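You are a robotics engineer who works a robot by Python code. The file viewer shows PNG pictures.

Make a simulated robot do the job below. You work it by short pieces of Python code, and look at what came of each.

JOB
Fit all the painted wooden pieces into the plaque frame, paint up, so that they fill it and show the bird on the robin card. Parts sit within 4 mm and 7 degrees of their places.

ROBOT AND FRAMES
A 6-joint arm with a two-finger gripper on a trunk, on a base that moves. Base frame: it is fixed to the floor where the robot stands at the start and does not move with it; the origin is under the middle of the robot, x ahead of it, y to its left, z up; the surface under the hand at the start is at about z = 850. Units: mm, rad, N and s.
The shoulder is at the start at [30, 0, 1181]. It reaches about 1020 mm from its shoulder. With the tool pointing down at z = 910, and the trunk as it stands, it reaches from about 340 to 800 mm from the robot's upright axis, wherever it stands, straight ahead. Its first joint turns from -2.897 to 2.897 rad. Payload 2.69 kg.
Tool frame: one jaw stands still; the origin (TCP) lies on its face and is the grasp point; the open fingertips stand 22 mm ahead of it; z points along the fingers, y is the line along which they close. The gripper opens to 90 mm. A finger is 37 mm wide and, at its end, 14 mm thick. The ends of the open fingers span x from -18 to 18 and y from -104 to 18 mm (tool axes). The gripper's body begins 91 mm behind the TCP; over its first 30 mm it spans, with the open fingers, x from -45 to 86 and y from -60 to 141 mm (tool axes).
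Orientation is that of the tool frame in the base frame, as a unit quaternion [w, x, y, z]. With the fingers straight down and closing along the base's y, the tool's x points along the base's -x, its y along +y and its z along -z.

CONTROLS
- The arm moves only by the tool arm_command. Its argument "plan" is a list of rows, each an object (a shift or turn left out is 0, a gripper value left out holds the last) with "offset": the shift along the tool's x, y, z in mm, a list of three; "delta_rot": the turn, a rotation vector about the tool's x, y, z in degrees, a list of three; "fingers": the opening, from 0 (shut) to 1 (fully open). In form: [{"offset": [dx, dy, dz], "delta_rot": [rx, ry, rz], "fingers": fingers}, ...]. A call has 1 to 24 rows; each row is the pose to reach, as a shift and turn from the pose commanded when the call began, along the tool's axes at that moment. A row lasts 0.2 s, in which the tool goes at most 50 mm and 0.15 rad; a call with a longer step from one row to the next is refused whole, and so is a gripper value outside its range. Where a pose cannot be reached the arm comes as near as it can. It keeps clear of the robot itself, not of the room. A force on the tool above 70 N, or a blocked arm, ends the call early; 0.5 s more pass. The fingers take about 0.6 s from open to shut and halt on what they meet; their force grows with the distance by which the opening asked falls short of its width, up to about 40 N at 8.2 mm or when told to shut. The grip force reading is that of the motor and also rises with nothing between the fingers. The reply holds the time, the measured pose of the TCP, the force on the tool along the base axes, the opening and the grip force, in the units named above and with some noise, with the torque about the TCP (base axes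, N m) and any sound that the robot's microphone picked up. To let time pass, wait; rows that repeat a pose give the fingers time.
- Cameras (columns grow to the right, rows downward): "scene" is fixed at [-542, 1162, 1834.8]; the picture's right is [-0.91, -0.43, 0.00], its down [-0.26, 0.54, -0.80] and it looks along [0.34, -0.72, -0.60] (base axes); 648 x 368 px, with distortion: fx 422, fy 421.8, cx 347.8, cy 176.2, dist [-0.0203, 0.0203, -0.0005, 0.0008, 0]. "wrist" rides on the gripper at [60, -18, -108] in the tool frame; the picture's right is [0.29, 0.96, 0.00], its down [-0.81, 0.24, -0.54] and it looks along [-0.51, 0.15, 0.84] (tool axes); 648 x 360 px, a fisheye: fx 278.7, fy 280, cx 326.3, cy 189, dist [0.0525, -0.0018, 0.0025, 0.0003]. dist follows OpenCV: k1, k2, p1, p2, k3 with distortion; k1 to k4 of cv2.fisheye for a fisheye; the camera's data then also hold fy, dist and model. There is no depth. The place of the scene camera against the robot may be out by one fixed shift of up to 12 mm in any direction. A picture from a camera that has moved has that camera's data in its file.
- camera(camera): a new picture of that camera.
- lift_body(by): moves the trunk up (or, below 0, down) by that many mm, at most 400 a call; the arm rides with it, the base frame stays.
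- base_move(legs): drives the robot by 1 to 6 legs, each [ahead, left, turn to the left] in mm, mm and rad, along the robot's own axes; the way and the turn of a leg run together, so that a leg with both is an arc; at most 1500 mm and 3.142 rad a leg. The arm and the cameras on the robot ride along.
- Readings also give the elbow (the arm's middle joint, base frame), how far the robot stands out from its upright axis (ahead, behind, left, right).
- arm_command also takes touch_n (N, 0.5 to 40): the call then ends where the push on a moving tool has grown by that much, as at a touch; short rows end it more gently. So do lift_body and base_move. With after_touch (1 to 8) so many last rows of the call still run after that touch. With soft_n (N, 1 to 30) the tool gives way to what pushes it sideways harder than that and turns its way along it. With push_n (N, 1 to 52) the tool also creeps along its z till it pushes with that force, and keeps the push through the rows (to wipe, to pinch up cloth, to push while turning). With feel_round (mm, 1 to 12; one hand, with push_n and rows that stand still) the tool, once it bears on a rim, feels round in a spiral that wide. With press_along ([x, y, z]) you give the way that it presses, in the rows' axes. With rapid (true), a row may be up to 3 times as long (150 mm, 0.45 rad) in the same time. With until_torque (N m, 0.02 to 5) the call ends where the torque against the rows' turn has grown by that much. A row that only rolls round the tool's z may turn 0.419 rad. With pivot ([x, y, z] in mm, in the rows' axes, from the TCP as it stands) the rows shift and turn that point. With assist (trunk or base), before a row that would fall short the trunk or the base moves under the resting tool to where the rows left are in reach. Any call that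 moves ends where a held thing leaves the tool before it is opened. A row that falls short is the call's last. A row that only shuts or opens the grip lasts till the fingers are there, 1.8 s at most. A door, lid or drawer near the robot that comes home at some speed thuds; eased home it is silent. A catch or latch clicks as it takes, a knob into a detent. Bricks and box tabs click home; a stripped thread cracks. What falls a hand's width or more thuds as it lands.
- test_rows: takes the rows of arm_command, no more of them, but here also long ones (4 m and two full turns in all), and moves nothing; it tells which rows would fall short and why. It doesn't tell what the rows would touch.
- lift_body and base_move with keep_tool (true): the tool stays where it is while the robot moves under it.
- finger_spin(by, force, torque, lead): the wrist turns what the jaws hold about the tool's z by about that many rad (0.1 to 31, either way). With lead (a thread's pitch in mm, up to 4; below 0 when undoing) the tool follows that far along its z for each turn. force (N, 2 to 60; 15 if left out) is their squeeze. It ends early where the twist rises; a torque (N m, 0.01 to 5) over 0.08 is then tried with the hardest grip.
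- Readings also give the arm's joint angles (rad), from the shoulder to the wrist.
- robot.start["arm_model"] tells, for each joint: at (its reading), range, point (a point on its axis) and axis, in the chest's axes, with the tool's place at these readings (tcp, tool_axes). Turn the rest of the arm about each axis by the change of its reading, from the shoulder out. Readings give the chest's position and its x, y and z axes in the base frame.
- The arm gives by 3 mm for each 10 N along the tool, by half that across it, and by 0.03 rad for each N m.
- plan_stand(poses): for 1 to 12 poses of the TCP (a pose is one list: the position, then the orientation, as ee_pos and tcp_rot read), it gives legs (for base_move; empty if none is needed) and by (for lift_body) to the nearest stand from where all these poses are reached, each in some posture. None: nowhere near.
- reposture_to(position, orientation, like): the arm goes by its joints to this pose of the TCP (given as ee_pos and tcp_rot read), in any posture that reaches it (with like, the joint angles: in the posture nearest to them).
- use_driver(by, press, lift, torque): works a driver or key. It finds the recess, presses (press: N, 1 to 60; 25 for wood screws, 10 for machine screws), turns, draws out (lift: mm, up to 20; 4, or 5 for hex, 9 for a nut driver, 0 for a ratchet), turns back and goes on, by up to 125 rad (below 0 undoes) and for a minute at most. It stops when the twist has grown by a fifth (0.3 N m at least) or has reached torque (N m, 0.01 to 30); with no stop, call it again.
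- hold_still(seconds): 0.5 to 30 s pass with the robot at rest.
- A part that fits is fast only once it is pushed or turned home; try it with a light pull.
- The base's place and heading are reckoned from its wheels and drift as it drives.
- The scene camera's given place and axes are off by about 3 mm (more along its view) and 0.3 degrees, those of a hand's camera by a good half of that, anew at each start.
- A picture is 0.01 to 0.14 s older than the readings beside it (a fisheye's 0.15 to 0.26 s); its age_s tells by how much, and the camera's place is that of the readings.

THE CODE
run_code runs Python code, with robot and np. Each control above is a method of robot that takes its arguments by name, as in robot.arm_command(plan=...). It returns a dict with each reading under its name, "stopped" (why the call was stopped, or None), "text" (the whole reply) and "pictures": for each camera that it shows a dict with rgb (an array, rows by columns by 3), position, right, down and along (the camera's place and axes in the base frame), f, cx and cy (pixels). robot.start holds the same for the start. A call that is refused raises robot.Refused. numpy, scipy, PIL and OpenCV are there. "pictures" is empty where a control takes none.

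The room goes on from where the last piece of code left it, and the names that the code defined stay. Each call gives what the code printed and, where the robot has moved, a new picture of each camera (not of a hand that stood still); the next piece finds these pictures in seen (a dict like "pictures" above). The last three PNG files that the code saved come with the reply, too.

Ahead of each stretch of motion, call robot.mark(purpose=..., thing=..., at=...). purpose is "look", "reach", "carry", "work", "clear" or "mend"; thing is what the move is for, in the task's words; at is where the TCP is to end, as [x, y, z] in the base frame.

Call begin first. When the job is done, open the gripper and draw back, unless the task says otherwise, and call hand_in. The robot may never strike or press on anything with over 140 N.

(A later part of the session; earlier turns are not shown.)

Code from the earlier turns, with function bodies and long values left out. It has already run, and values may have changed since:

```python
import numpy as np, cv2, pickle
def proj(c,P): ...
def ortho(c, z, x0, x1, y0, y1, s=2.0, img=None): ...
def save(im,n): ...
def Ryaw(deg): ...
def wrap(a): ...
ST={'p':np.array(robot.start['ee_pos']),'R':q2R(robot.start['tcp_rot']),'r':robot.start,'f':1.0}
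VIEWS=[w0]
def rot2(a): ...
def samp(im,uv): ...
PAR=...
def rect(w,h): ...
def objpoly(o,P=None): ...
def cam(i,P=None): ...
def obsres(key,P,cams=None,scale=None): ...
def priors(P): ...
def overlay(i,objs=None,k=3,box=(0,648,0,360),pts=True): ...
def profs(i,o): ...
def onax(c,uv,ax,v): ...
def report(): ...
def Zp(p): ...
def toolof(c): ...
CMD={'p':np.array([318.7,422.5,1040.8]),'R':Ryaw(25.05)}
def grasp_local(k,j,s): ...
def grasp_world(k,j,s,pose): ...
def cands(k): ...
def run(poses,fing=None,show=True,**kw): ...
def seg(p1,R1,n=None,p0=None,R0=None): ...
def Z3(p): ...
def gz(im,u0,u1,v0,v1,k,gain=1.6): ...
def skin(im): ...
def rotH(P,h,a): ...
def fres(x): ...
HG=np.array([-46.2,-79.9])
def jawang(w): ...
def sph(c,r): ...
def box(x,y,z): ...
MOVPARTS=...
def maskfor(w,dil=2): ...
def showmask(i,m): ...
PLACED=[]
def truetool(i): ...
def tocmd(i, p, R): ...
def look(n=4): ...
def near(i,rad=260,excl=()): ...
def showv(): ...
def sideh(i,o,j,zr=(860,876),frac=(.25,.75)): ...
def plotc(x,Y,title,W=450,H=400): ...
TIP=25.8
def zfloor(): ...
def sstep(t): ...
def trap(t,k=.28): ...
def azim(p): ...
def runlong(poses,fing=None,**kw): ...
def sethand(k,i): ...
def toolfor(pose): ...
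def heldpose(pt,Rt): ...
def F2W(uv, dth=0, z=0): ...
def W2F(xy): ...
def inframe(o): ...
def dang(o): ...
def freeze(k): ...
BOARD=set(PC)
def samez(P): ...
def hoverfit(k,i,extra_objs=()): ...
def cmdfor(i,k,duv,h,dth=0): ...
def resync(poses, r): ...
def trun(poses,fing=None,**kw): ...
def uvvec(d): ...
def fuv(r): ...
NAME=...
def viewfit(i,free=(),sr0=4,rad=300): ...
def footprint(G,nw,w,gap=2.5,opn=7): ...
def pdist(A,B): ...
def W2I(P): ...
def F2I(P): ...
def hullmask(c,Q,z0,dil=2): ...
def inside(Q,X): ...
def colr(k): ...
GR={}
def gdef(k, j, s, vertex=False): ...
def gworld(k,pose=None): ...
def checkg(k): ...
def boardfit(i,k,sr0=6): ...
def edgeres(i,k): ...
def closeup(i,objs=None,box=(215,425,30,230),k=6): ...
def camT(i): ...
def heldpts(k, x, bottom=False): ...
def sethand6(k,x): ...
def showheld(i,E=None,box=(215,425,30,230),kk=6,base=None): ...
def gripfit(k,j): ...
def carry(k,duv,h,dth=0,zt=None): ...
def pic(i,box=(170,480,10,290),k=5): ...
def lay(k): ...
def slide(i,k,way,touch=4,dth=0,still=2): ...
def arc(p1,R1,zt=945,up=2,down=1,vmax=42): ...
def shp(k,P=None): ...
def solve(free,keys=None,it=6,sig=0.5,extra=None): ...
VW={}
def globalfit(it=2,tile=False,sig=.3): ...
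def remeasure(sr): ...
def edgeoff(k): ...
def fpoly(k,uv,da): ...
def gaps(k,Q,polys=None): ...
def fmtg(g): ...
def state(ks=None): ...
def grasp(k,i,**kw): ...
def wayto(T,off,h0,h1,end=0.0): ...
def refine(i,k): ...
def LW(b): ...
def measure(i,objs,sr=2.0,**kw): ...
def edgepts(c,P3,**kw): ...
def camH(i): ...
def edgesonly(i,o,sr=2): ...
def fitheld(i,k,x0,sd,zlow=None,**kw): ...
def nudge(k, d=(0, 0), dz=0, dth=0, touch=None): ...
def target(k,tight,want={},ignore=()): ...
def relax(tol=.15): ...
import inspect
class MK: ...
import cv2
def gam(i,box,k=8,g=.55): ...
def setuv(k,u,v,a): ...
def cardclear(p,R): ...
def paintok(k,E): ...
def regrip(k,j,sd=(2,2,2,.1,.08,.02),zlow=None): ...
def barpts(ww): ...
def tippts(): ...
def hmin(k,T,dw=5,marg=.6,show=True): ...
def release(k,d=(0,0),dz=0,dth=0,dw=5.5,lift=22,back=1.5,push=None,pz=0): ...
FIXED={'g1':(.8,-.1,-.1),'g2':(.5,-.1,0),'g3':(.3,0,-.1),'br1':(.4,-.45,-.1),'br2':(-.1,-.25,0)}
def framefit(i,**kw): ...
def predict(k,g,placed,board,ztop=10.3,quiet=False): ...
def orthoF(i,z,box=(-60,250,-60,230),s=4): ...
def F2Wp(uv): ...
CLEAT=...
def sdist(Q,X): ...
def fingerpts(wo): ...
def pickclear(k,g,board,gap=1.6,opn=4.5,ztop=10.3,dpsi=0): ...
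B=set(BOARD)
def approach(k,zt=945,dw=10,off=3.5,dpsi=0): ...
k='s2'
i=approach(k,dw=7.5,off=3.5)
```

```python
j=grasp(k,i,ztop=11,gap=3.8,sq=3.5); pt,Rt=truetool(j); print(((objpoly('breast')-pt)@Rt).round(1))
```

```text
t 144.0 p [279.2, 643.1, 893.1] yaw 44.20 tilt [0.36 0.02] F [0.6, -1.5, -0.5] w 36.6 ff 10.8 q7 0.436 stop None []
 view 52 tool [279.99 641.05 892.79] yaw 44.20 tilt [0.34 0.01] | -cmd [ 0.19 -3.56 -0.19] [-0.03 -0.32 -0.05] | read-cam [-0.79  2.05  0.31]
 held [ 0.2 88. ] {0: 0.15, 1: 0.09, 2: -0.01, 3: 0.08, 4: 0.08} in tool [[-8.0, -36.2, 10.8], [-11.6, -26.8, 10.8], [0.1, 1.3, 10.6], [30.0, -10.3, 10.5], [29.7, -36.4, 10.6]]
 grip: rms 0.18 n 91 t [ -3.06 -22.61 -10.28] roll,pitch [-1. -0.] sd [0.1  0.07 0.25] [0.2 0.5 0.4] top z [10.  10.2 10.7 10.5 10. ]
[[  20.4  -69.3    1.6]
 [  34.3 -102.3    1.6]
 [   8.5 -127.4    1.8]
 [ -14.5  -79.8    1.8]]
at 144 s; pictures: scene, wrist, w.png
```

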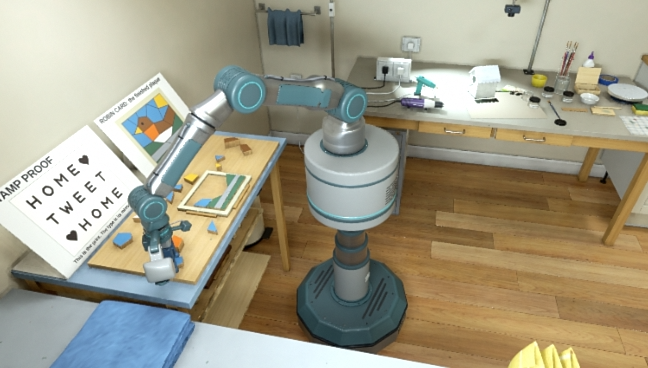

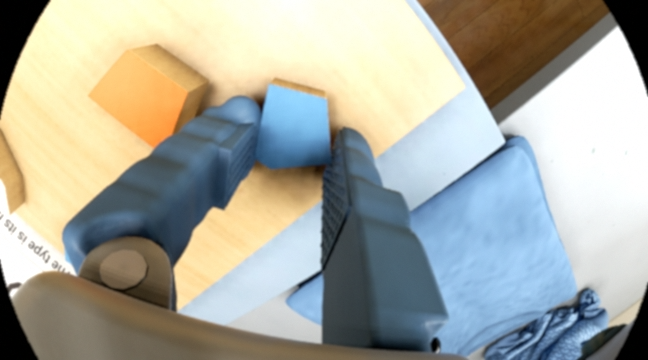

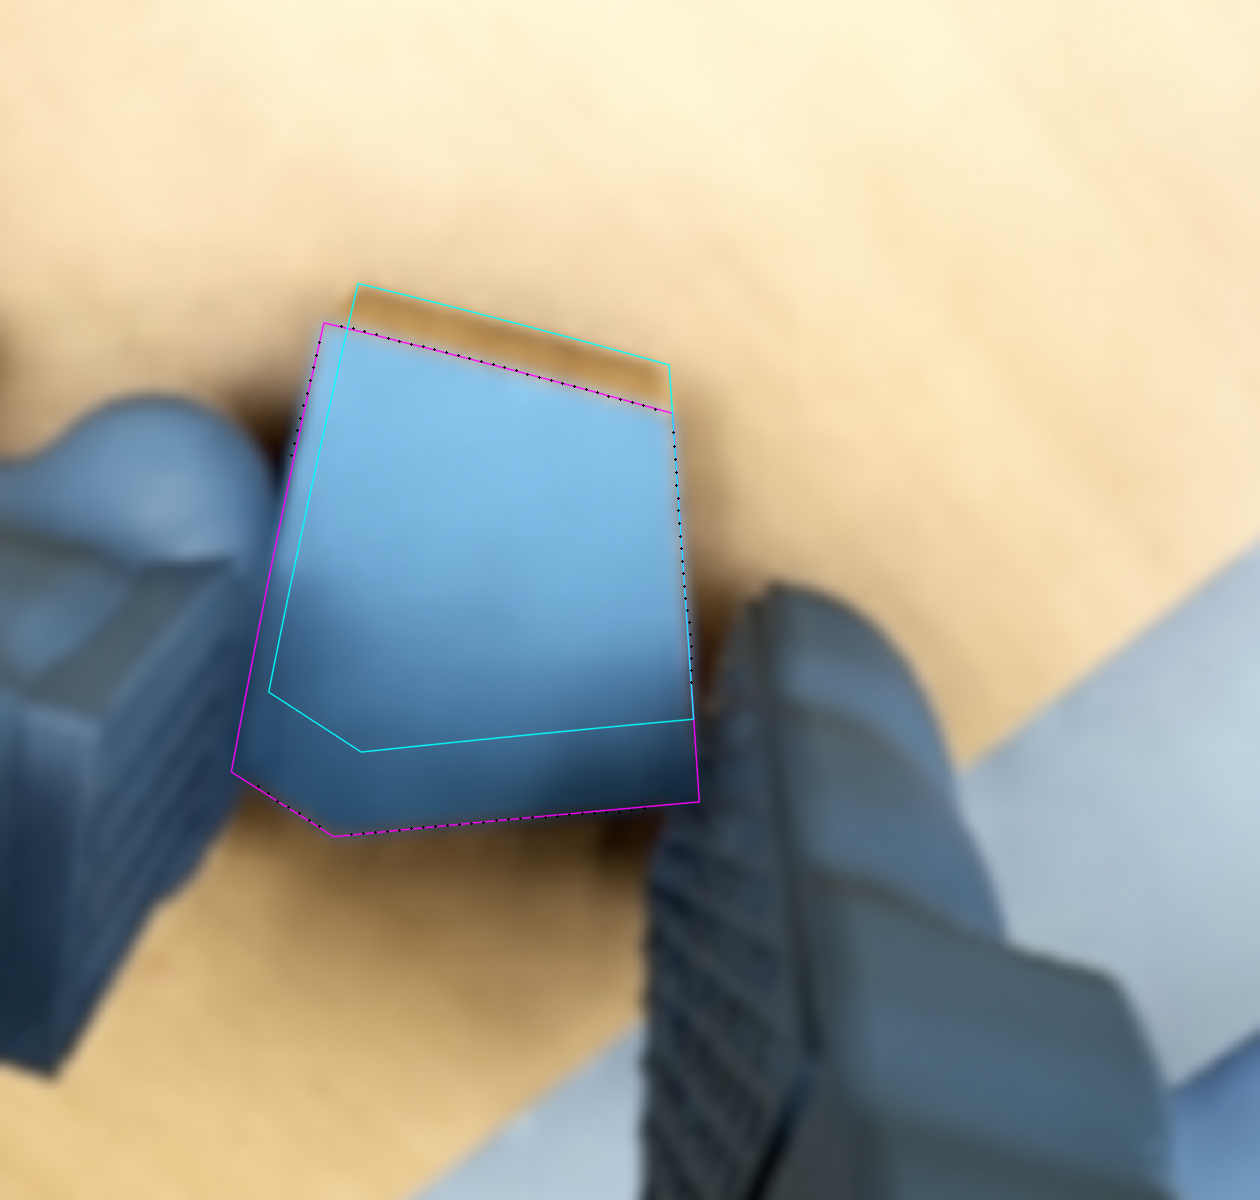

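```python
T=target(k,[3,4],{4:.4,3:1.0}); off=np.array([2.5,0.5])
i=carry(k,T[:2]+off,20,T[2]); pic(i)
T=target(k,[3,4],{4:.4,3:1.0}); hm=hmin(k,T,marg=.4)
for du in(1,2,3): hmin(k,T+[du,0,0])
```

```text
target s2 [0.36 1.36 0.  ] 0-s1:0.5/0.5 3-wall:0.9/1.1 4-wall:0.5/0.3
t 148.9 p [428.5, 365.8, 917.3] yaw -166.22 tilt [ 0.13 -0.1 ] F [0.9, 0.3, -0.4] w 36.6 ff 10.7 q7 -2.632 stop None []
 view 53 tool [429.7  367.01 916.55] yaw -166.31 tilt [ 0.28 -0.19] | -cmd [ 1.19 -1.18 -1.2 ] [-0.19 -0.29 -0.3 ] | read-cam [-1.2  -1.21  0.75]
 frame fit [  0.43 496.  ] dv [0.3 0.6 0.8] [0.19 0.04 0.25]
  g1 [ 0.8 -0.1] -0.1°(34); g2 [ 0.5 -0.1] 0.0°(6); br1 [ 0.4 -0.4] -0.1°(88); br2 [-0.1 -0.2] 0.0°(8); g4 [ 0.4 -0.3] -0.2°(51); g5 [0.7 1.2] 0.1°(45); s1 [-0.2  0.8] -0.1°(73)
  held s2 rms 0.25 n 76 slip [ 0.22 -0.04 -0.06] roll,pitch [-0.7 -0.5] | underside uv [3.74 2.96] ang -0.22 above floor 19.5
  gaps 0-s1:3.5/3.5 3-wall:-0.6/-0.6 4-wall:3.9/3.7
 target s2 [0.36 1.36 0.  ] 0-s1:0.8/0.8 3-wall:0.9/1.1 4-wall:0.4/0.3
 hmin moving 4.6 (s1) fixed -0.9 (floor)
 hmin moving 6.4 (s1) fixed -0.9 (floor)
 hmin moving 7.2 (s1) fixed -0.9 (floor)
 hmin moving 8.6 (s1) fixed -0.9 (floor)
at 149 s; pictures: scene, wrist, w.png
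```

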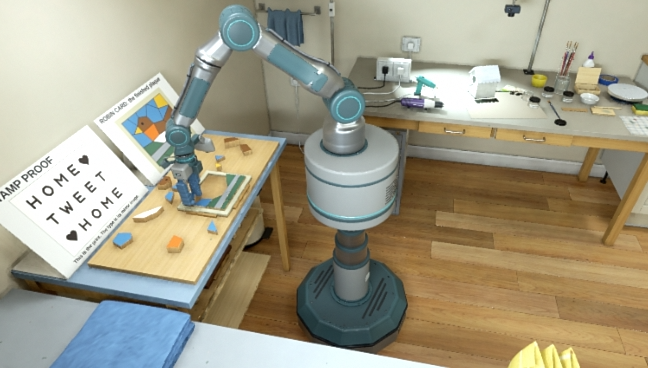

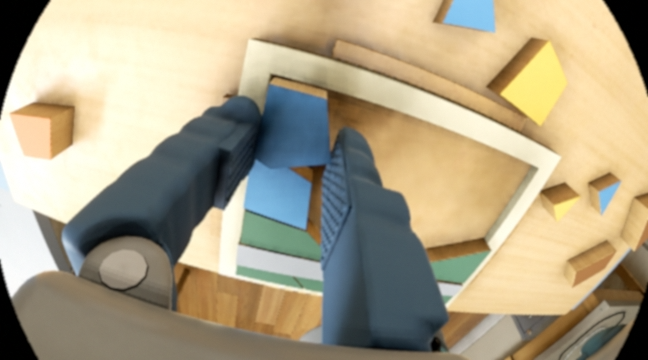

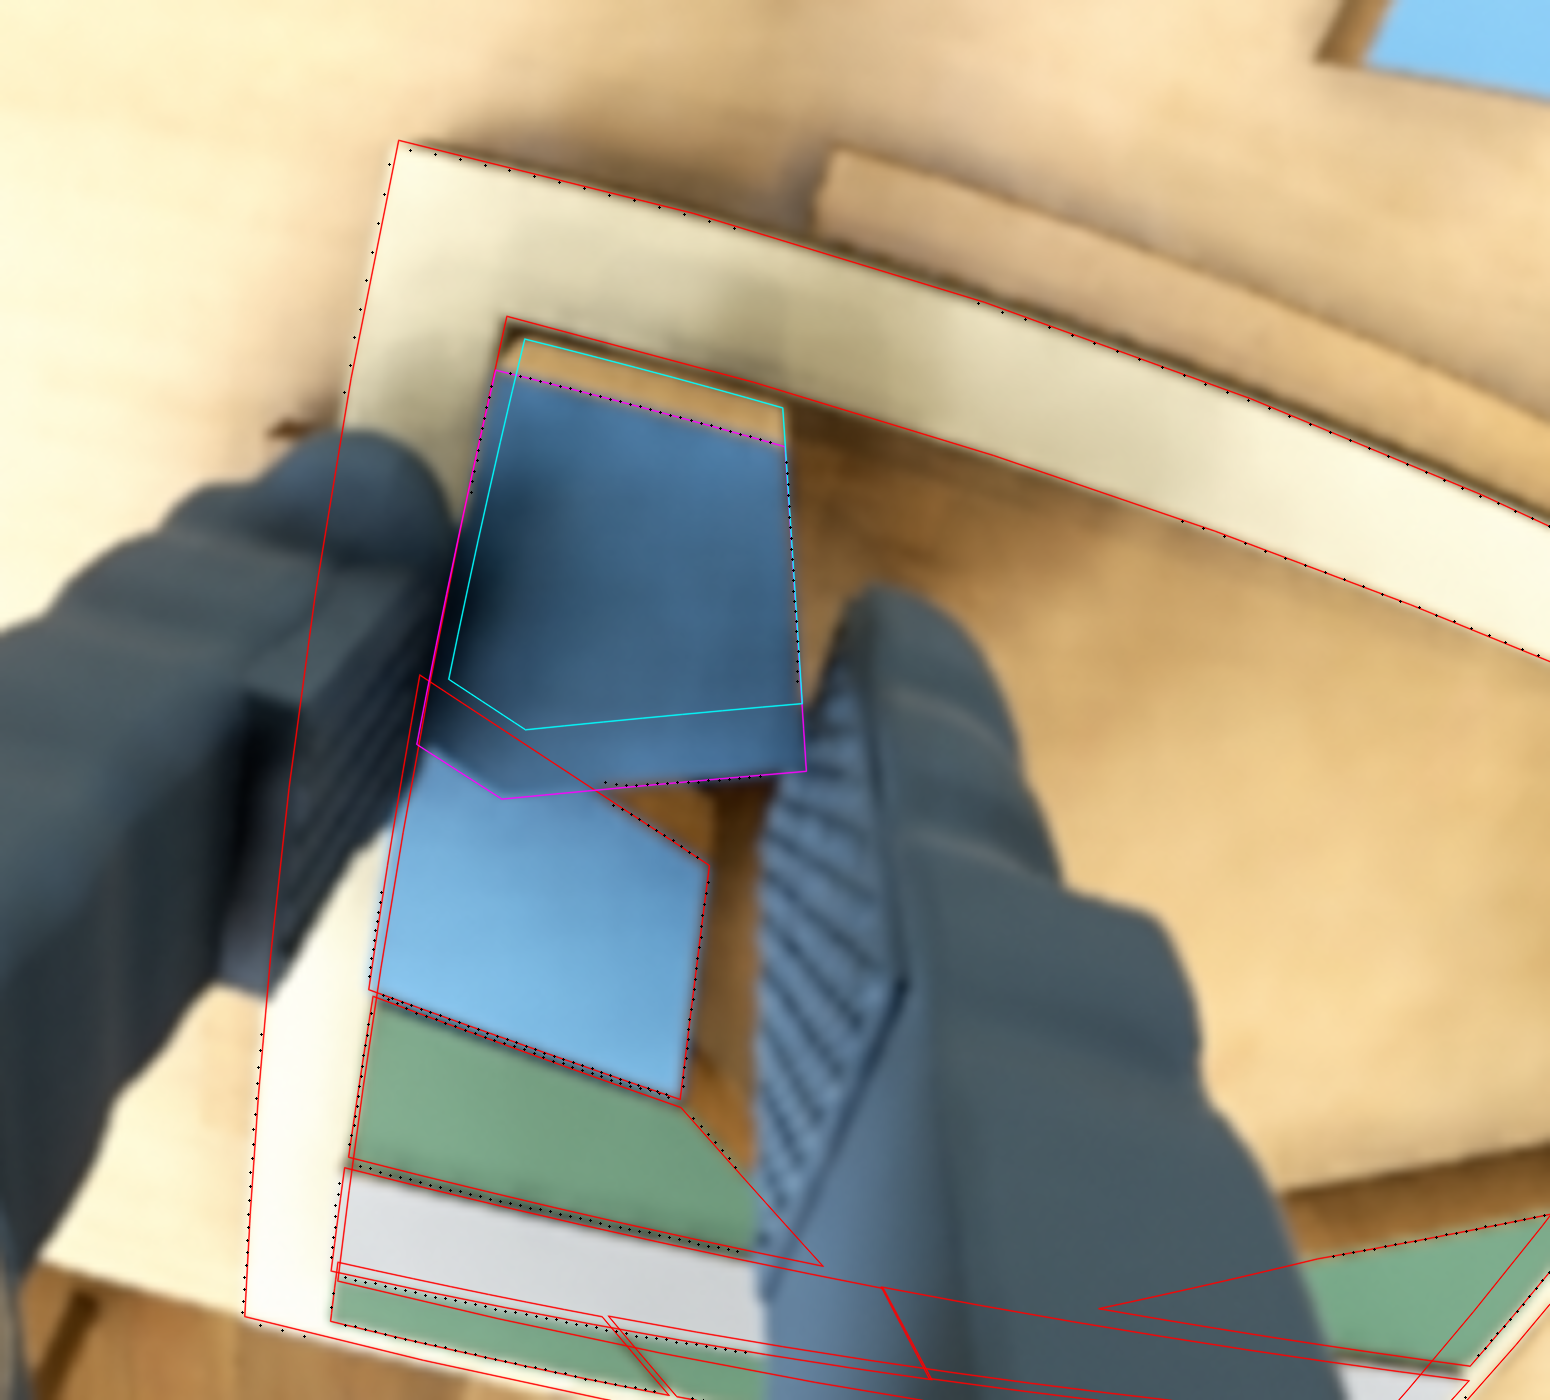

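```python
_pk2=paintok
def paintok(k,E):
    if k in('fi','fo'):
        r,g,b=E[:,4:7].T; return (r>105)&(r-g<.085*r)&(g-r<6)&(r>=b-8)&(r-b<62)
    return _pk2(k,E)
framefit(i)
way=[((2.8,2.0),17.5),((2.5,1.4),14),((2.2,.6),11.5),((1.6,-.7),10.4),((1.4,-1.1),10),((1.3,.4),9.4),((1.1,1.0),8),((.9,1.1),6.6)]
i=slide(i,k,way,still=1); pic(i)
```

```text
frame fit [  0.42 518.  ] dv [0.7 0.3 0.9] [0.24 0.08 0.16]
  g1 [ 0.8 -0.1] -0.1°(34); g2 [ 0.5 -0.1] 0.0°(6); br1 [ 0.4 -0.4] -0.1°(88); br2 [-0.1 -0.2] 0.0°(8); g4 [ 0.4 -0.3] -0.2°(51); g5 [0.7 1.2] 0.1°(45); s1 [-0.2  0.9] -0.0°(73)
  held s2 rms 0.26 n 76 slip [ 0.03 -0.03  0.02] roll,pitch [-1.2 -0.9] | underside uv [3.7  3.06] ang -0.44 above floor 19.4
  gaps 0-s1:3.5/3.5 3-wall:-0.7/-0.7 4-wall:4.0/3.6
t 150.9 p [426.0, 366.8, 906.6] yaw -165.64 tilt [ 0.14 -0.21] F [0.4, -0.8, 1.4] w 36.6 ff 10.8 q7 -2.639 stop None []
  F uvz [0.87 0.19 1.4 ] T [0.08, 0.04, -0.02]
 view 54 tool [427.56 369.05 905.43] yaw -165.63 tilt [ 0.07 -0.16] | -cmd [ 1.42 -1.41  0.43] [-0.1  -0.28 -0.06] | read-cam [-1.56 -2.25  1.17]
 frame fit [  0.41 559.  ] dv [ 0.9  0.9 -0. ] [-0.2   0.07 -0.1 ]
  g1 [ 0.8 -0.1] -0.1°(36); g3 [0.3 0. ] -0.1°(3); g2 [ 0.5 -0.1] 0.0°(5); br1 [ 0.4 -0.4] -0.1°(88); br2 [-0.1 -0.2] 0.0°(13); g4 [ 0.4 -0.3] -0.2°(51); g5 [0.7 1.2] 0.1°(47); s1 [-0.   0.2] 0.0°(91)
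  held s2 rms 0.23 n 81 slip [-0.14  0.04  0.32] roll,pitch [-1.4 -0.6] | underside uv [1.28 1.53] ang -0.06 above floor 7.8
  gaps 0-s1:1.8/1.8 3-wall:0.8/0.9 4-wall:1.4/1.3
at 151 s; pictures: scene, wrist, w.png
```

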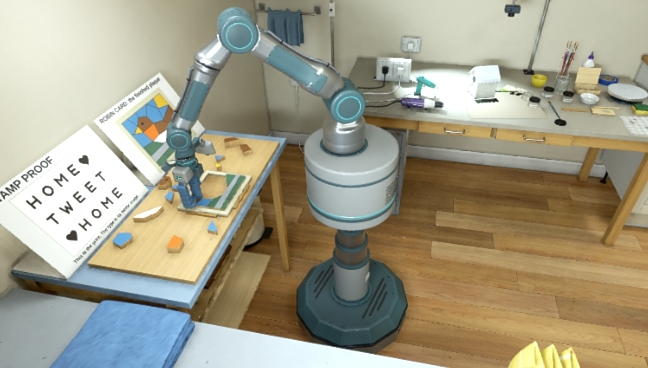

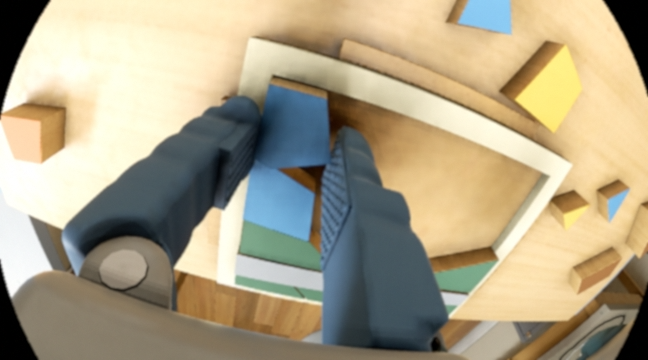

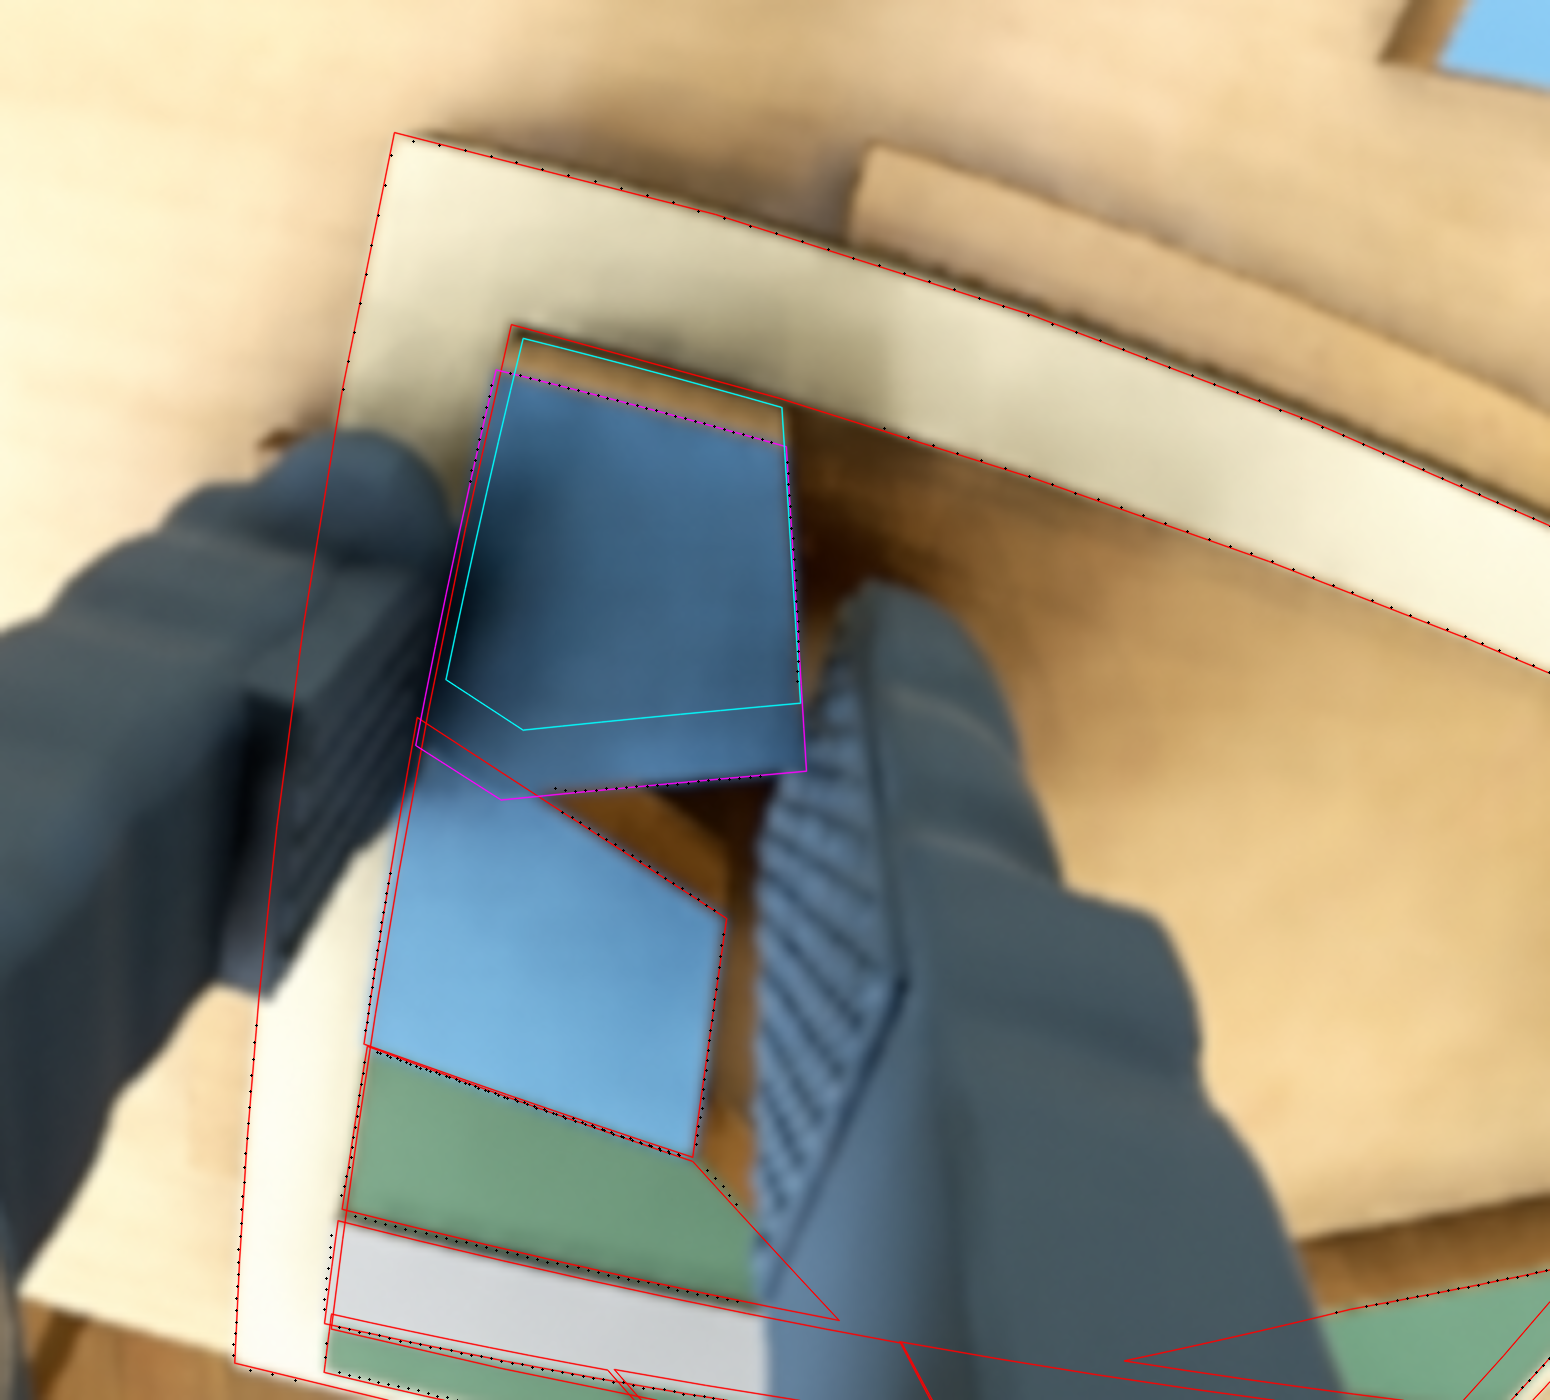

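```python
setuv('s1',0,-.1,-.3)
i=release(k,push=(-2.2,.9),pz=-1); pic(i); state(['s1','s2'])
```

```text
t 152.5 p [425.0, 370.0, 903.6] yaw -165.64 tilt [ 0.04 -0.34] F [0.6, -2.4, 1.1] w 42.2 ff 0.1 q7 -2.632 stop None []
  F uvz [ 2.47 -0.    1.1 ]
t 153.8 p [424.8, 368.7, 925.7] yaw -165.64 tilt [ 0.03 -0.23] F [-0.2, -0.2, -0.7] w 42.2 ff 0.0 q7 -2.635 stop None []
 view 55 tool [427.12 371.28 924.98] yaw -165.79 tilt [ 0.05 -0.21] | -cmd [ 0.28 -0.08 -1.02] [-0.16 -0.26 -0.21] | read-cam [-2.32 -2.58  0.72]
 frame fit [  0.33 662.  ] dv [ 0.7  0.1 -1.1] [ 0.02  0.09 -0.  ]
  g1 [ 0.8 -0.1] -0.1°(34); g3 [0.3 0. ] -0.1°(3); g2 [ 0.5 -0.1] 0.0°(3); br1 [ 0.4 -0.4] -0.1°(80); br2 [-0.1 -0.2] 0.0°(11); g4 [ 0.4 -0.3] -0.2°(45); g5 [0.8 1.3] 0.1°(46); s1 [-0.1  0.1] -0.2°(110); s2 [0.1 2.5] -0.1°(109)
 frame fit [  0.33 663.  ] dv [ 0.8  0.  -1.1] [ 0.02  0.1  -0.01]
  g1 [ 0.8 -0.1] -0.1°(34); g3 [0.3 0. ] -0.1°(3); g2 [ 0.5 -0.1] 0.0°(3); br1 [ 0.4 -0.4] -0.1°(80); br2 [-0.1 -0.2] 0.0°(12); g4 [ 0.4 -0.3] -0.2°(45); g5 [0.9 1.3] 0.1°(45); s1 [-0.1  0.1] -0.1°(110); s2 [0.1 2.5] -0.1°(109)
   s1 [-0.1  0.1] -0.1° 0-g4:0.1/0.5 2-s2:2.4/2.4 3-wall:0.1/0.1
   s2 [0.1 2.5] -0.1° 0-s1:2.4/2.4 3-wall:-0.2/-0.1 4-wall:0.2/0.1
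at 154 s; pictures: scene, wrist, w.png
```

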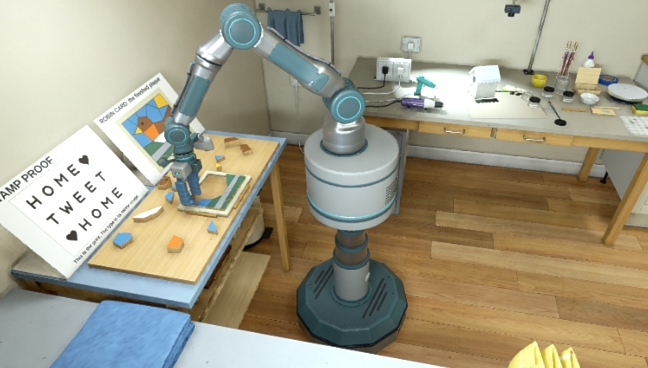

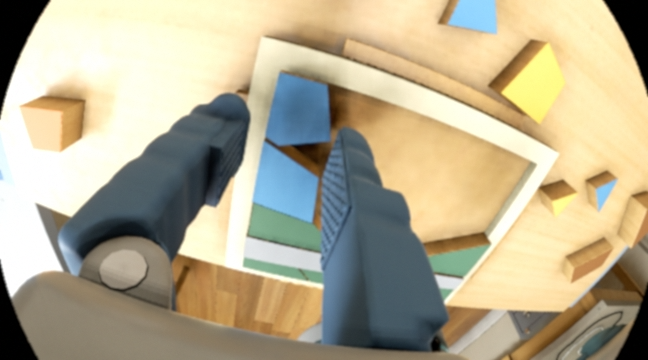

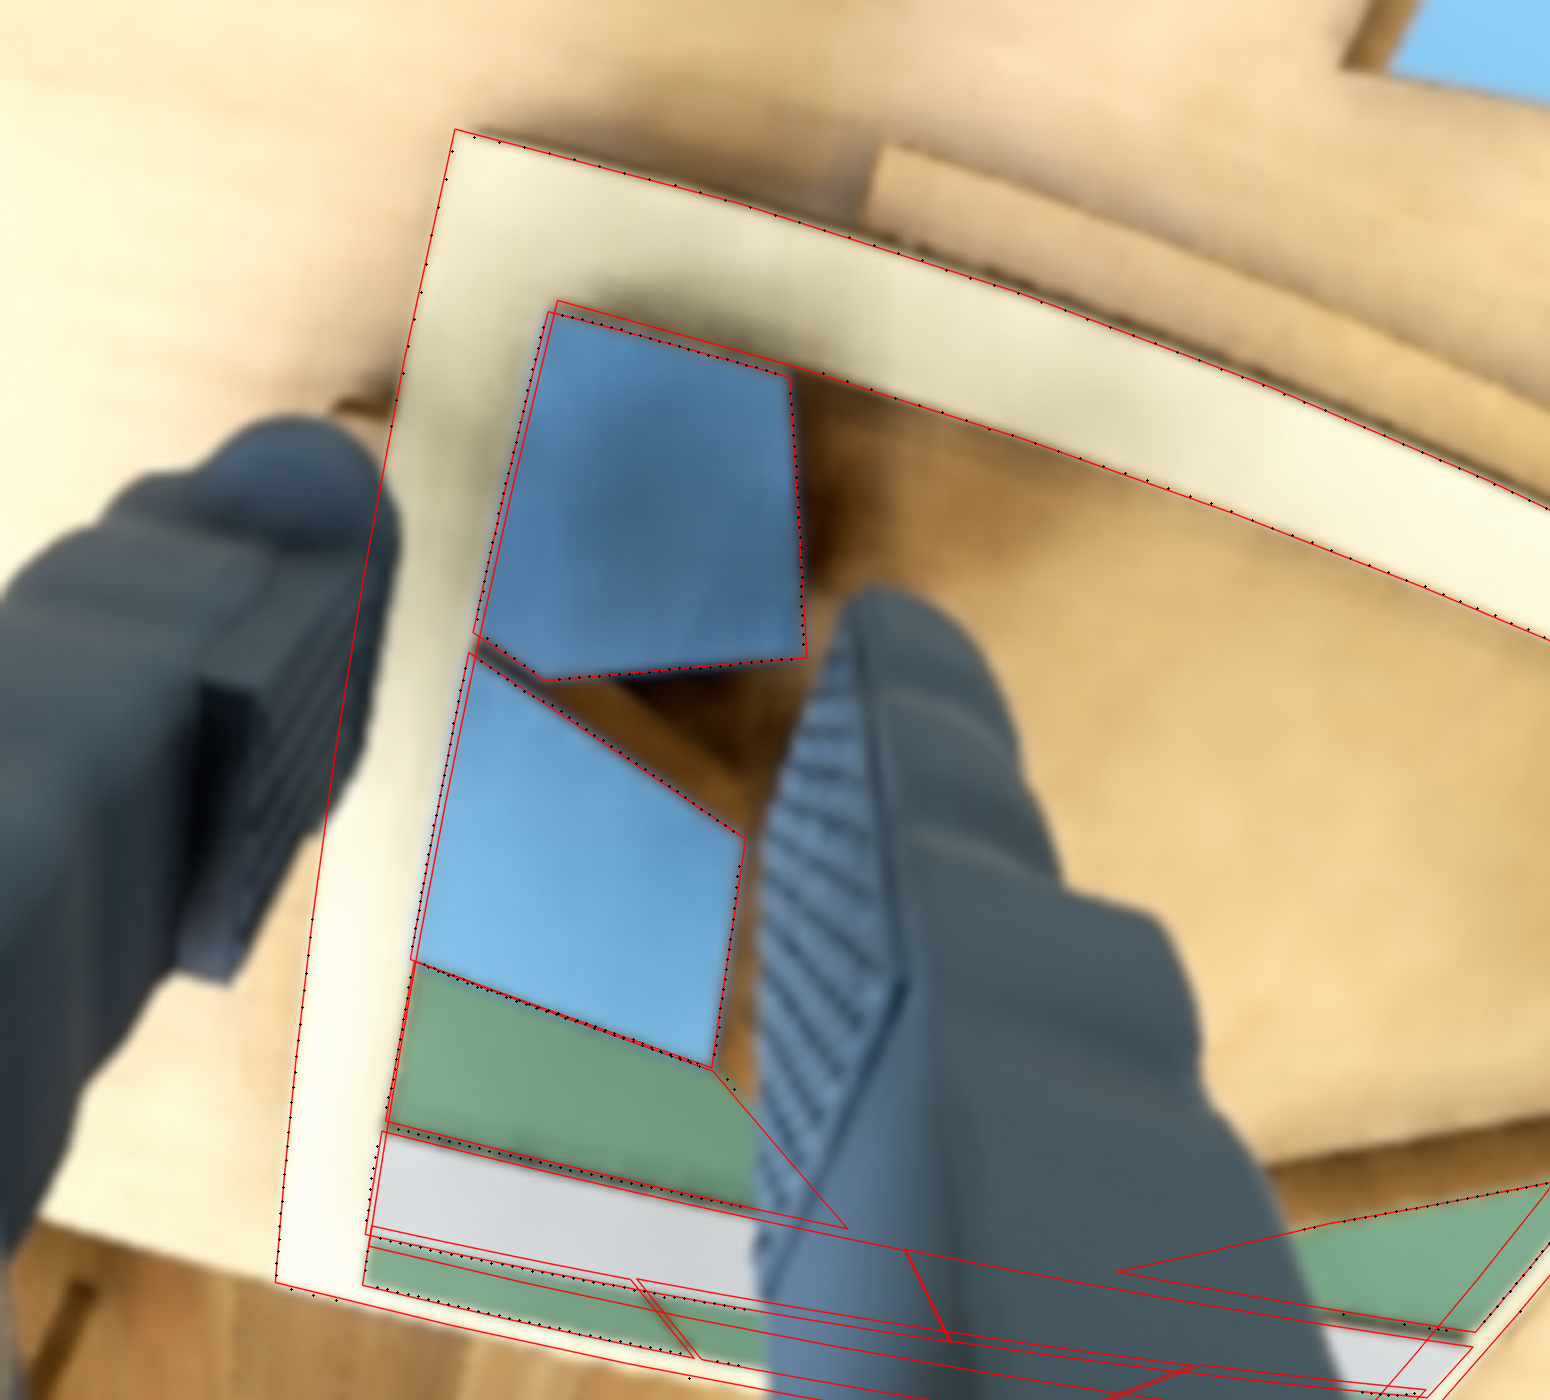

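```python
FIXED['s1']=(0,0,-.2); setuv('s1',0,0,-.2)
def pickclear(k,g,board,gap=1.6,opn=4.5,ztop=10.8,dpsi=0,show=True):
    G,n,w=gdef(k,*g); pose=PAR['p_'+k]; Rr=rot2(pose[2]); nw=Rr@n; Gw=Rr@G+pose[:2]; psi=np.degrees(np.arctan2(nw[1],nw[0]))-90
    R=Ryaw(psi+dpsi); p=np.r_[Gw,pose[3]+ztop]
    if dpsi:
        Q=objpoly(k); L=(np.concatenate([np.linspace(a,b,40) for a,b in zip(Q,np.roll(Q,-1,0))])-p)@R; L=L[abs(L[:,0])<18.5]; w=L[:,1].max()-L[:,1].min(); p=p+R[:,1]*L[:,1].max()
    p=p+R[:,1]*gap
    obs={o:(objpoly(o)[:,:2],PAR['p_'+o][3]) for o in board if o!=k and np.linalg.norm(PAR['p_'+o][:2]-p[:2])<140}; obs['rim']=(objpoly('fo')[:,:2],PAR['fr'][3])
    obs.update({o:(Q,873.5) for o,Q in CLEAT.items()}); out=[]
    for P in fingerpts(w+gap+opn):
        X=P@R.T+p; r=[]
        for o,(Q,z) in obs.items():
            m=X[:,2]<z+.7
            if m.any(): r.append((round(sdist(Q,X[m,:2]).min(),1),o))
        out.append(sorted(r)[:2])
    if show: print(k,g,dpsi,'w %.1f'%w,'q7 %.0f'%wrap(azim(Gw)-psi-dpsi),'moving',[(o,float(d)) for d,o in out[0]],'fixed',[(o,float(d)) for d,o in out[1]])
    return out[0][0][0],out[1][0][0]
for s in(6,9,12,14):
    for dp in(-10,-5,0,5,10): pickclear('s3',(1,s),BOARD,gap=2,opn=2.8,dpsi=dp)
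for s in(8,10,12):
    for dp in(0,5,10): pickclear('s3',(0,s),BOARD,gap=2,opn=2.8,dpsi=dp)
for g in[(1,9),(1,12),(1,14),(0,10)]: predict('s3',g,PLACED,BOARD)
```

```text
s3 (1, 6) -10 w 37.7 q7 138 moving [('farcleat', 2.4), ('s4', 4.4)] fixed [('head', 1.0), ('s4', 22.0)]
s3 (1, 6) -5 w 37.6 q7 133 moving [('farcleat', 1.2), ('s4', 8.3)] fixed [('head', 3.1), ('s4', 20.0)]
s3 (1, 6) 0 w 37.2 q7 128 moving [('farcleat', 0.7), ('rim', 9.6)] fixed [('head', 3.1), ('s4', 18.0)]
s3 (1, 6) 5 w 38.0 q7 123 moving [('farcleat', 0.8), ('rim', 9.7)] fixed [('head', 1.2), ('s4', 17.3)]
s3 (1, 6) 10 w 38.4 q7 118 moving [('farcleat', 2.9), ('rim', 10.6)] fixed [('head', -0.5), ('s4', 16.5)]
s3 (1, 9) -10 w 37.7 q7 138 moving [('s4', 2.2), ('farcleat', 3.8)] fixed [('head', 0.7), ('s4', 21.2)]
s3 (1, 9) -5 w 37.6 q7 133 moving [('farcleat', 2.4), ('s4', 6.2)] fixed [('head', 3.1), ('s4', 18.9)]
s3 (1, 9) 0 w 37.2 q7 128 moving [('farcleat', 1.7), ('s4', 10.0)] fixed [('head', 3.1), ('s4', 16.5)]
s3 (1, 9) 5 w 38.0 q7 123 moving [('farcleat', 1.6), ('rim', 10.5)] fixed [('head', 1.2), ('s4', 15.6)]
s3 (1, 9) 10 w 38.4 q7 118 moving [('farcleat', 3.4), ('rim', 11.1)] fixed [('head', -0.3), ('s4', 14.6)]
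s3 (1, 12) -10 w 37.7 q7 138 moving [('s4', -0.1), ('farcleat', 5.3)] fixed [('head', 0.8), ('s4', 20.8)]
s3 (1, 12) -5 w 37.6 q7 133 moving [('farcleat', 3.6), ('s4', 4.1)] fixed [('head', 3.1), ('s4', 18.2)]
s3 (1, 12) 0 w 37.2 q7 128 moving [('farcleat', 2.7), ('s4', 8.1)] fixed [('head', 3.1), ('s4', 15.5)]
s3 (1, 12) 5 w 38.0 q7 123 moving [('farcleat', 2.3), ('rim', 11.2)] fixed [('head', 1.1), ('s4', 14.3)]
s3 (1, 12) 10 w 38.4 q7 118 moving [('farcleat', 3.9), ('rim', 11.6)] fixed [('head', -0.4), ('s4', 13.0)]
s3 (1, 14) -10 w 37.7 q7 138 moving [('s4', -1.6), ('farcleat', 6.3)] fixed [('head', 0.9), ('s4', 20.8)]
s3 (1, 14) -5 w 37.6 q7 133 moving [('s4', 2.7), ('farcleat', 4.5)] fixed [('head', 3.0), ('s4', 18.0)]
s3 (1, 14) 0 w 37.2 q7 128 moving [('farcleat', 3.3), ('s4', 6.8)] fixed [('head', 3.0), ('s4', 15.2)]
s3 (1, 14) 5 w 38.0 q7 123 moving [('farcleat', 2.8), ('s4', 10.7)] fixed [('head', 1.4), ('s4', 13.7)]
s3 (1, 14) 10 w 38.4 q7 118 moving [('farcleat', 4.2), ('rim', 11.9)] fixed [('head', 0.1), ('s4', 12.3)]
s3 (0, 8) 0 w 31.7 q7 169 moving [('farcleat', 0.5), ('s4', 2.2)] fixed [('sun', 5.9), ('head', 13.2)]
s3 (0, 8) 5 w 33.2 q7 164 moving [('farcleat', -2.5), ('s4', 6.1)] fixed [('sun', 5.3), ('head', 11.3)]
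s3 (0, 8) 10 w 34.5 q7 159 moving [('farcleat', -5.0), ('rim', 4.7)] fixed [('sun', 5.2), ('head', 9.4)]
s3 (0, 10) 0 w 31.7 q7 169 moving [('s4', 0.2), ('farcleat', 2.3)] fixed [('sun', 7.5), ('head', 11.2)]
s3 (0, 10) 5 w 33.3 q7 164 moving [('farcleat', -0.8), ('s4', 4.2)] fixed [('sun', 6.9), ('head', 9.3)]
s3 (0, 10) 10 w 34.7 q7 159 moving [('farcleat', -3.5), ('rim', 6.2)] fixed [('sun', 6.8), ('head', 7.4)]
s3 (0, 12) 0 w 31.7 q7 169 moving [('s4', -1.8), ('farcleat', 4.0)] fixed [('sun', 9.0), ('head', 9.2)]
s3 (0, 12) 5 w 33.3 q7 164 moving [('farcleat', 0.8), ('s4', 2.2)] fixed [('head', 7.4), ('sun', 8.5)]
s3 (0, 12) 10 w 34.7 q7 159 moving [('farcleat', -1.9), ('s4', 6.1)] fixed [('head', 5.6), ('sun', 8.4)]
s3     (1, 9)         w 37 | pick r 658 q7  128 fixed head 6 moving fo 8 card 20 | place q7 -142 turn -269 h moving 11.0 s2 fixed 7.3 rim
s3     (1, 12)        w 37 | pick r 659 q7  128 fixed head 6 moving fo 9 card 19 | place q7 -142 turn -270 h moving 11.0 s2 fixed 7.3 rim
s3     (1, 14)        w 37 | pick r 661 q7  128 fixed head 7 moving fo 10 card 19 | place q7 -142 turn -270 h moving 11.0 s2 fixed 7.3 rim
s3     (0, 10)        w 32 | pick r 635 q7  169 fixed sun 11 moving s4 1 card 86 | place q7  -97 turn -266 h moving 10.9 s2 fixed -0.5 floor
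at 154 s; pictures: none, as the robot has not moved
```

```python
k='s3'; GR[k]=(1,13)
i=approach(k,dw=4.8,off=2,dpsi=-2); refine(i,k); save(overlay(i),'w.png')
for dp in(-4,-2,0): pickclear(k,GR[k],BOARD,gap=2,opn=ST['r']['width']-gworld(k)[3]-2,dpsi=dp)
```

```text
t 159.1 p [555.4, 354.9, 922.0] yaw -97.54 tilt [ 0.24 -0.1 ] F [-0.6, 0.0, 0.1] w 42.2 ff 0.1 q7 2.302 stop None []
 view 56 tool [557.62 357.05 920.51] yaw -97.59 tilt [ 0.34 -0.04] | -cmd [ 0.2   0.67 -0.16] [-0.04 -0.34 -0.2 ] | read-cam [-2.22 -2.15  1.49]
 fit [   0.29 2939.  ] s3 pts 81 edge res mm {0: -0.32, 1: -0.24, 2: -0.7, 3: -0.29} moved [-0.01 -0.05  0.01] dv [-0.2  0.3  1.1]
 in tool [[-35.7, -19.1, 40.5], [-14.2, -1.4, 40.6], [1.7, -2.1, 40.6], [-9.9, -38.9, 40.4]]
 global [   0.22 7586.  ] fd [189.88 151.95 220.53 182.88] s3 {0: -0.09, 1: -0.04, 2: -0.13, 3: -0.07} top 15.8 edge off [[-0.1, -0.4], [-0.4, -0.3], [-0.3, -0.2], [-0.5, -0.2]]
s3 (1, 13) -4 w 36.9 q7 131 moving [('farcleat', 3.1), ('s4', 5.3)] fixed [('head', 3.3), ('s4', 17.1)]
s3 (1, 13) -2 w 36.7 q7 129 moving [('farcleat', 2.7), ('s4', 6.9)] fixed [('head', 3.3), ('s4', 16.0)]
s3 (1, 13) 0 w 36.5 q7 127 moving [('farcleat', 2.4), ('s4', 8.5)] fixed [('head', 3.0), ('s4', 14.9)]
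at 159 s; pictures: scene, wrist, w.png
```

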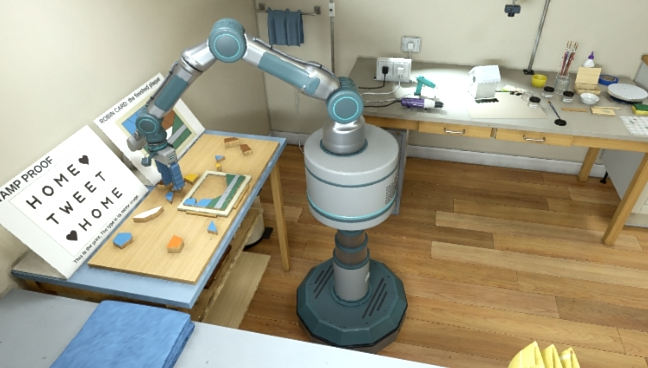

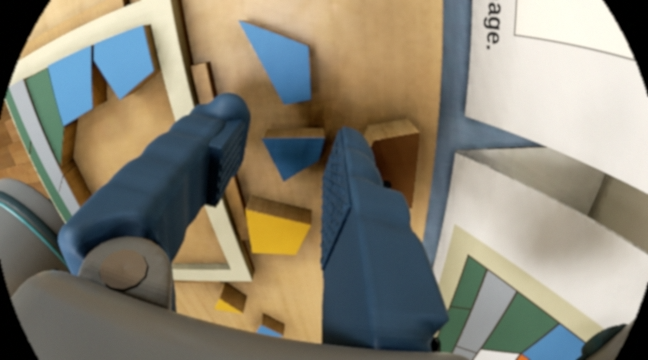

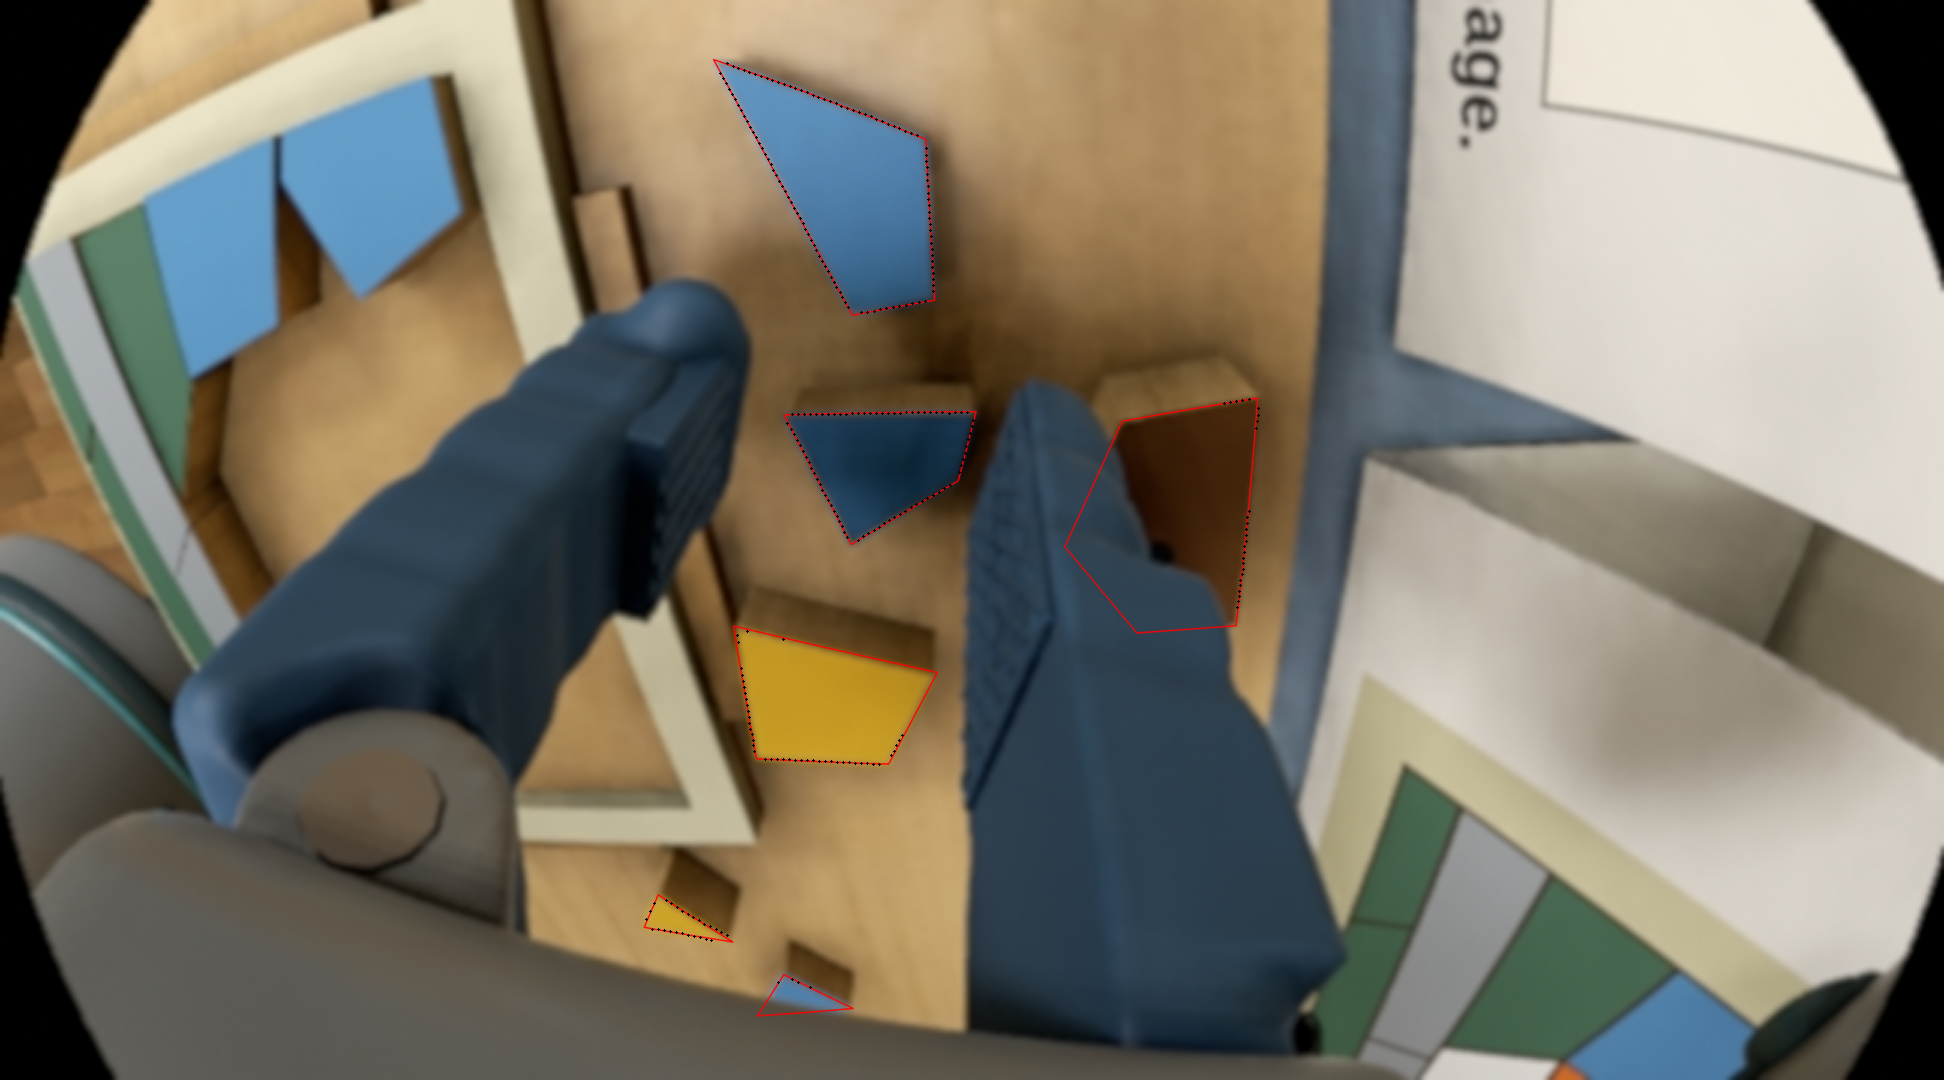

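```python
VW[56]=.15; print(globalfit(2), edgeoff('s3').round(1).tolist()); boardfit(56,'s3')
src=open('/tmp/_g.py').read().replace('f_open=None):','f_open=None,dpsi=0,touch=7):').replace('top+ztop],Ryaw(psi))','top+ztop],Ryaw(psi+dpsi))').replace('touch_n=7','touch_n=touch')
open('/tmp/_g2.py','w').write(src); exec(compile(src,'/tmp/_g2.py','exec'))
pickclear(k,GR[k],BOARD,gap=2.4,opn=ST['r']['width']-gworld(k)[3]-2.4,dpsi=-2)
j=grasp(k,i,ztop=11,gap=2.4,sq=3.5,dpsi=-2)
```

```text
(np.float64(0.2262576390919079), 7586) [[0.2, -0.2], [-0.3, -0.2], [-0.0, 0.1], [-0.4, -0.1]]
 fit [   0.27 2937.  ] s3 pts 80 edge res mm {0: -0.29, 1: -0.06, 2: -0.42, 3: -0.12} moved [-0.02  0.03  0.07] dv [-0.2  0.3  0.7]
 in tool [[-35.3, -19.1, 40.3], [-14.3, -1.6, 40.4], [1.4, -2.4, 40.4], [-9.8, -38.7, 40.2]]
s3 (1, 13) -2 w 37.0 q7 129 moving [('farcleat', 3.1), ('s4', 6.6)] fixed [('head', 2.9), ('s4', 16.4)]
t 161.6 p [557.0, 353.9, 891.6] yaw -96.16 tilt [-0.25 -0.07] F [0.5, 0.3, -0.6] w 35.2 ff 8.2 q7 2.269 stop None []
 view 57 tool [557.75 356.35 890.77] yaw -96.27 tilt [-0.32 -0.22] | -cmd [ 0.16  1.2  -0.52] [-0.24  0.01 -0.06] | read-cam [-0.75 -2.45  0.83]
 held [ 0.33 56.  ] {0: -0.21, 2: -0.15, 3: -0.08} in tool [[-34.1, -17.2, 10.5], [-14.0, 1.4, 10.3], [1.8, 1.3, 10.2], [-7.5, -35.4, 10.5]]
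 grip: rms 0.20 n 55 t [ 18.27 -13.31  -9.6 ] roll,pitch [-3.6  2. ] sd [0.33 0.12 0.46] [0.7 1.3 0.5] top z [ 9.9 10.4  9.8  7.8]
at 162 s; pictures: scene, wrist, w.png
```

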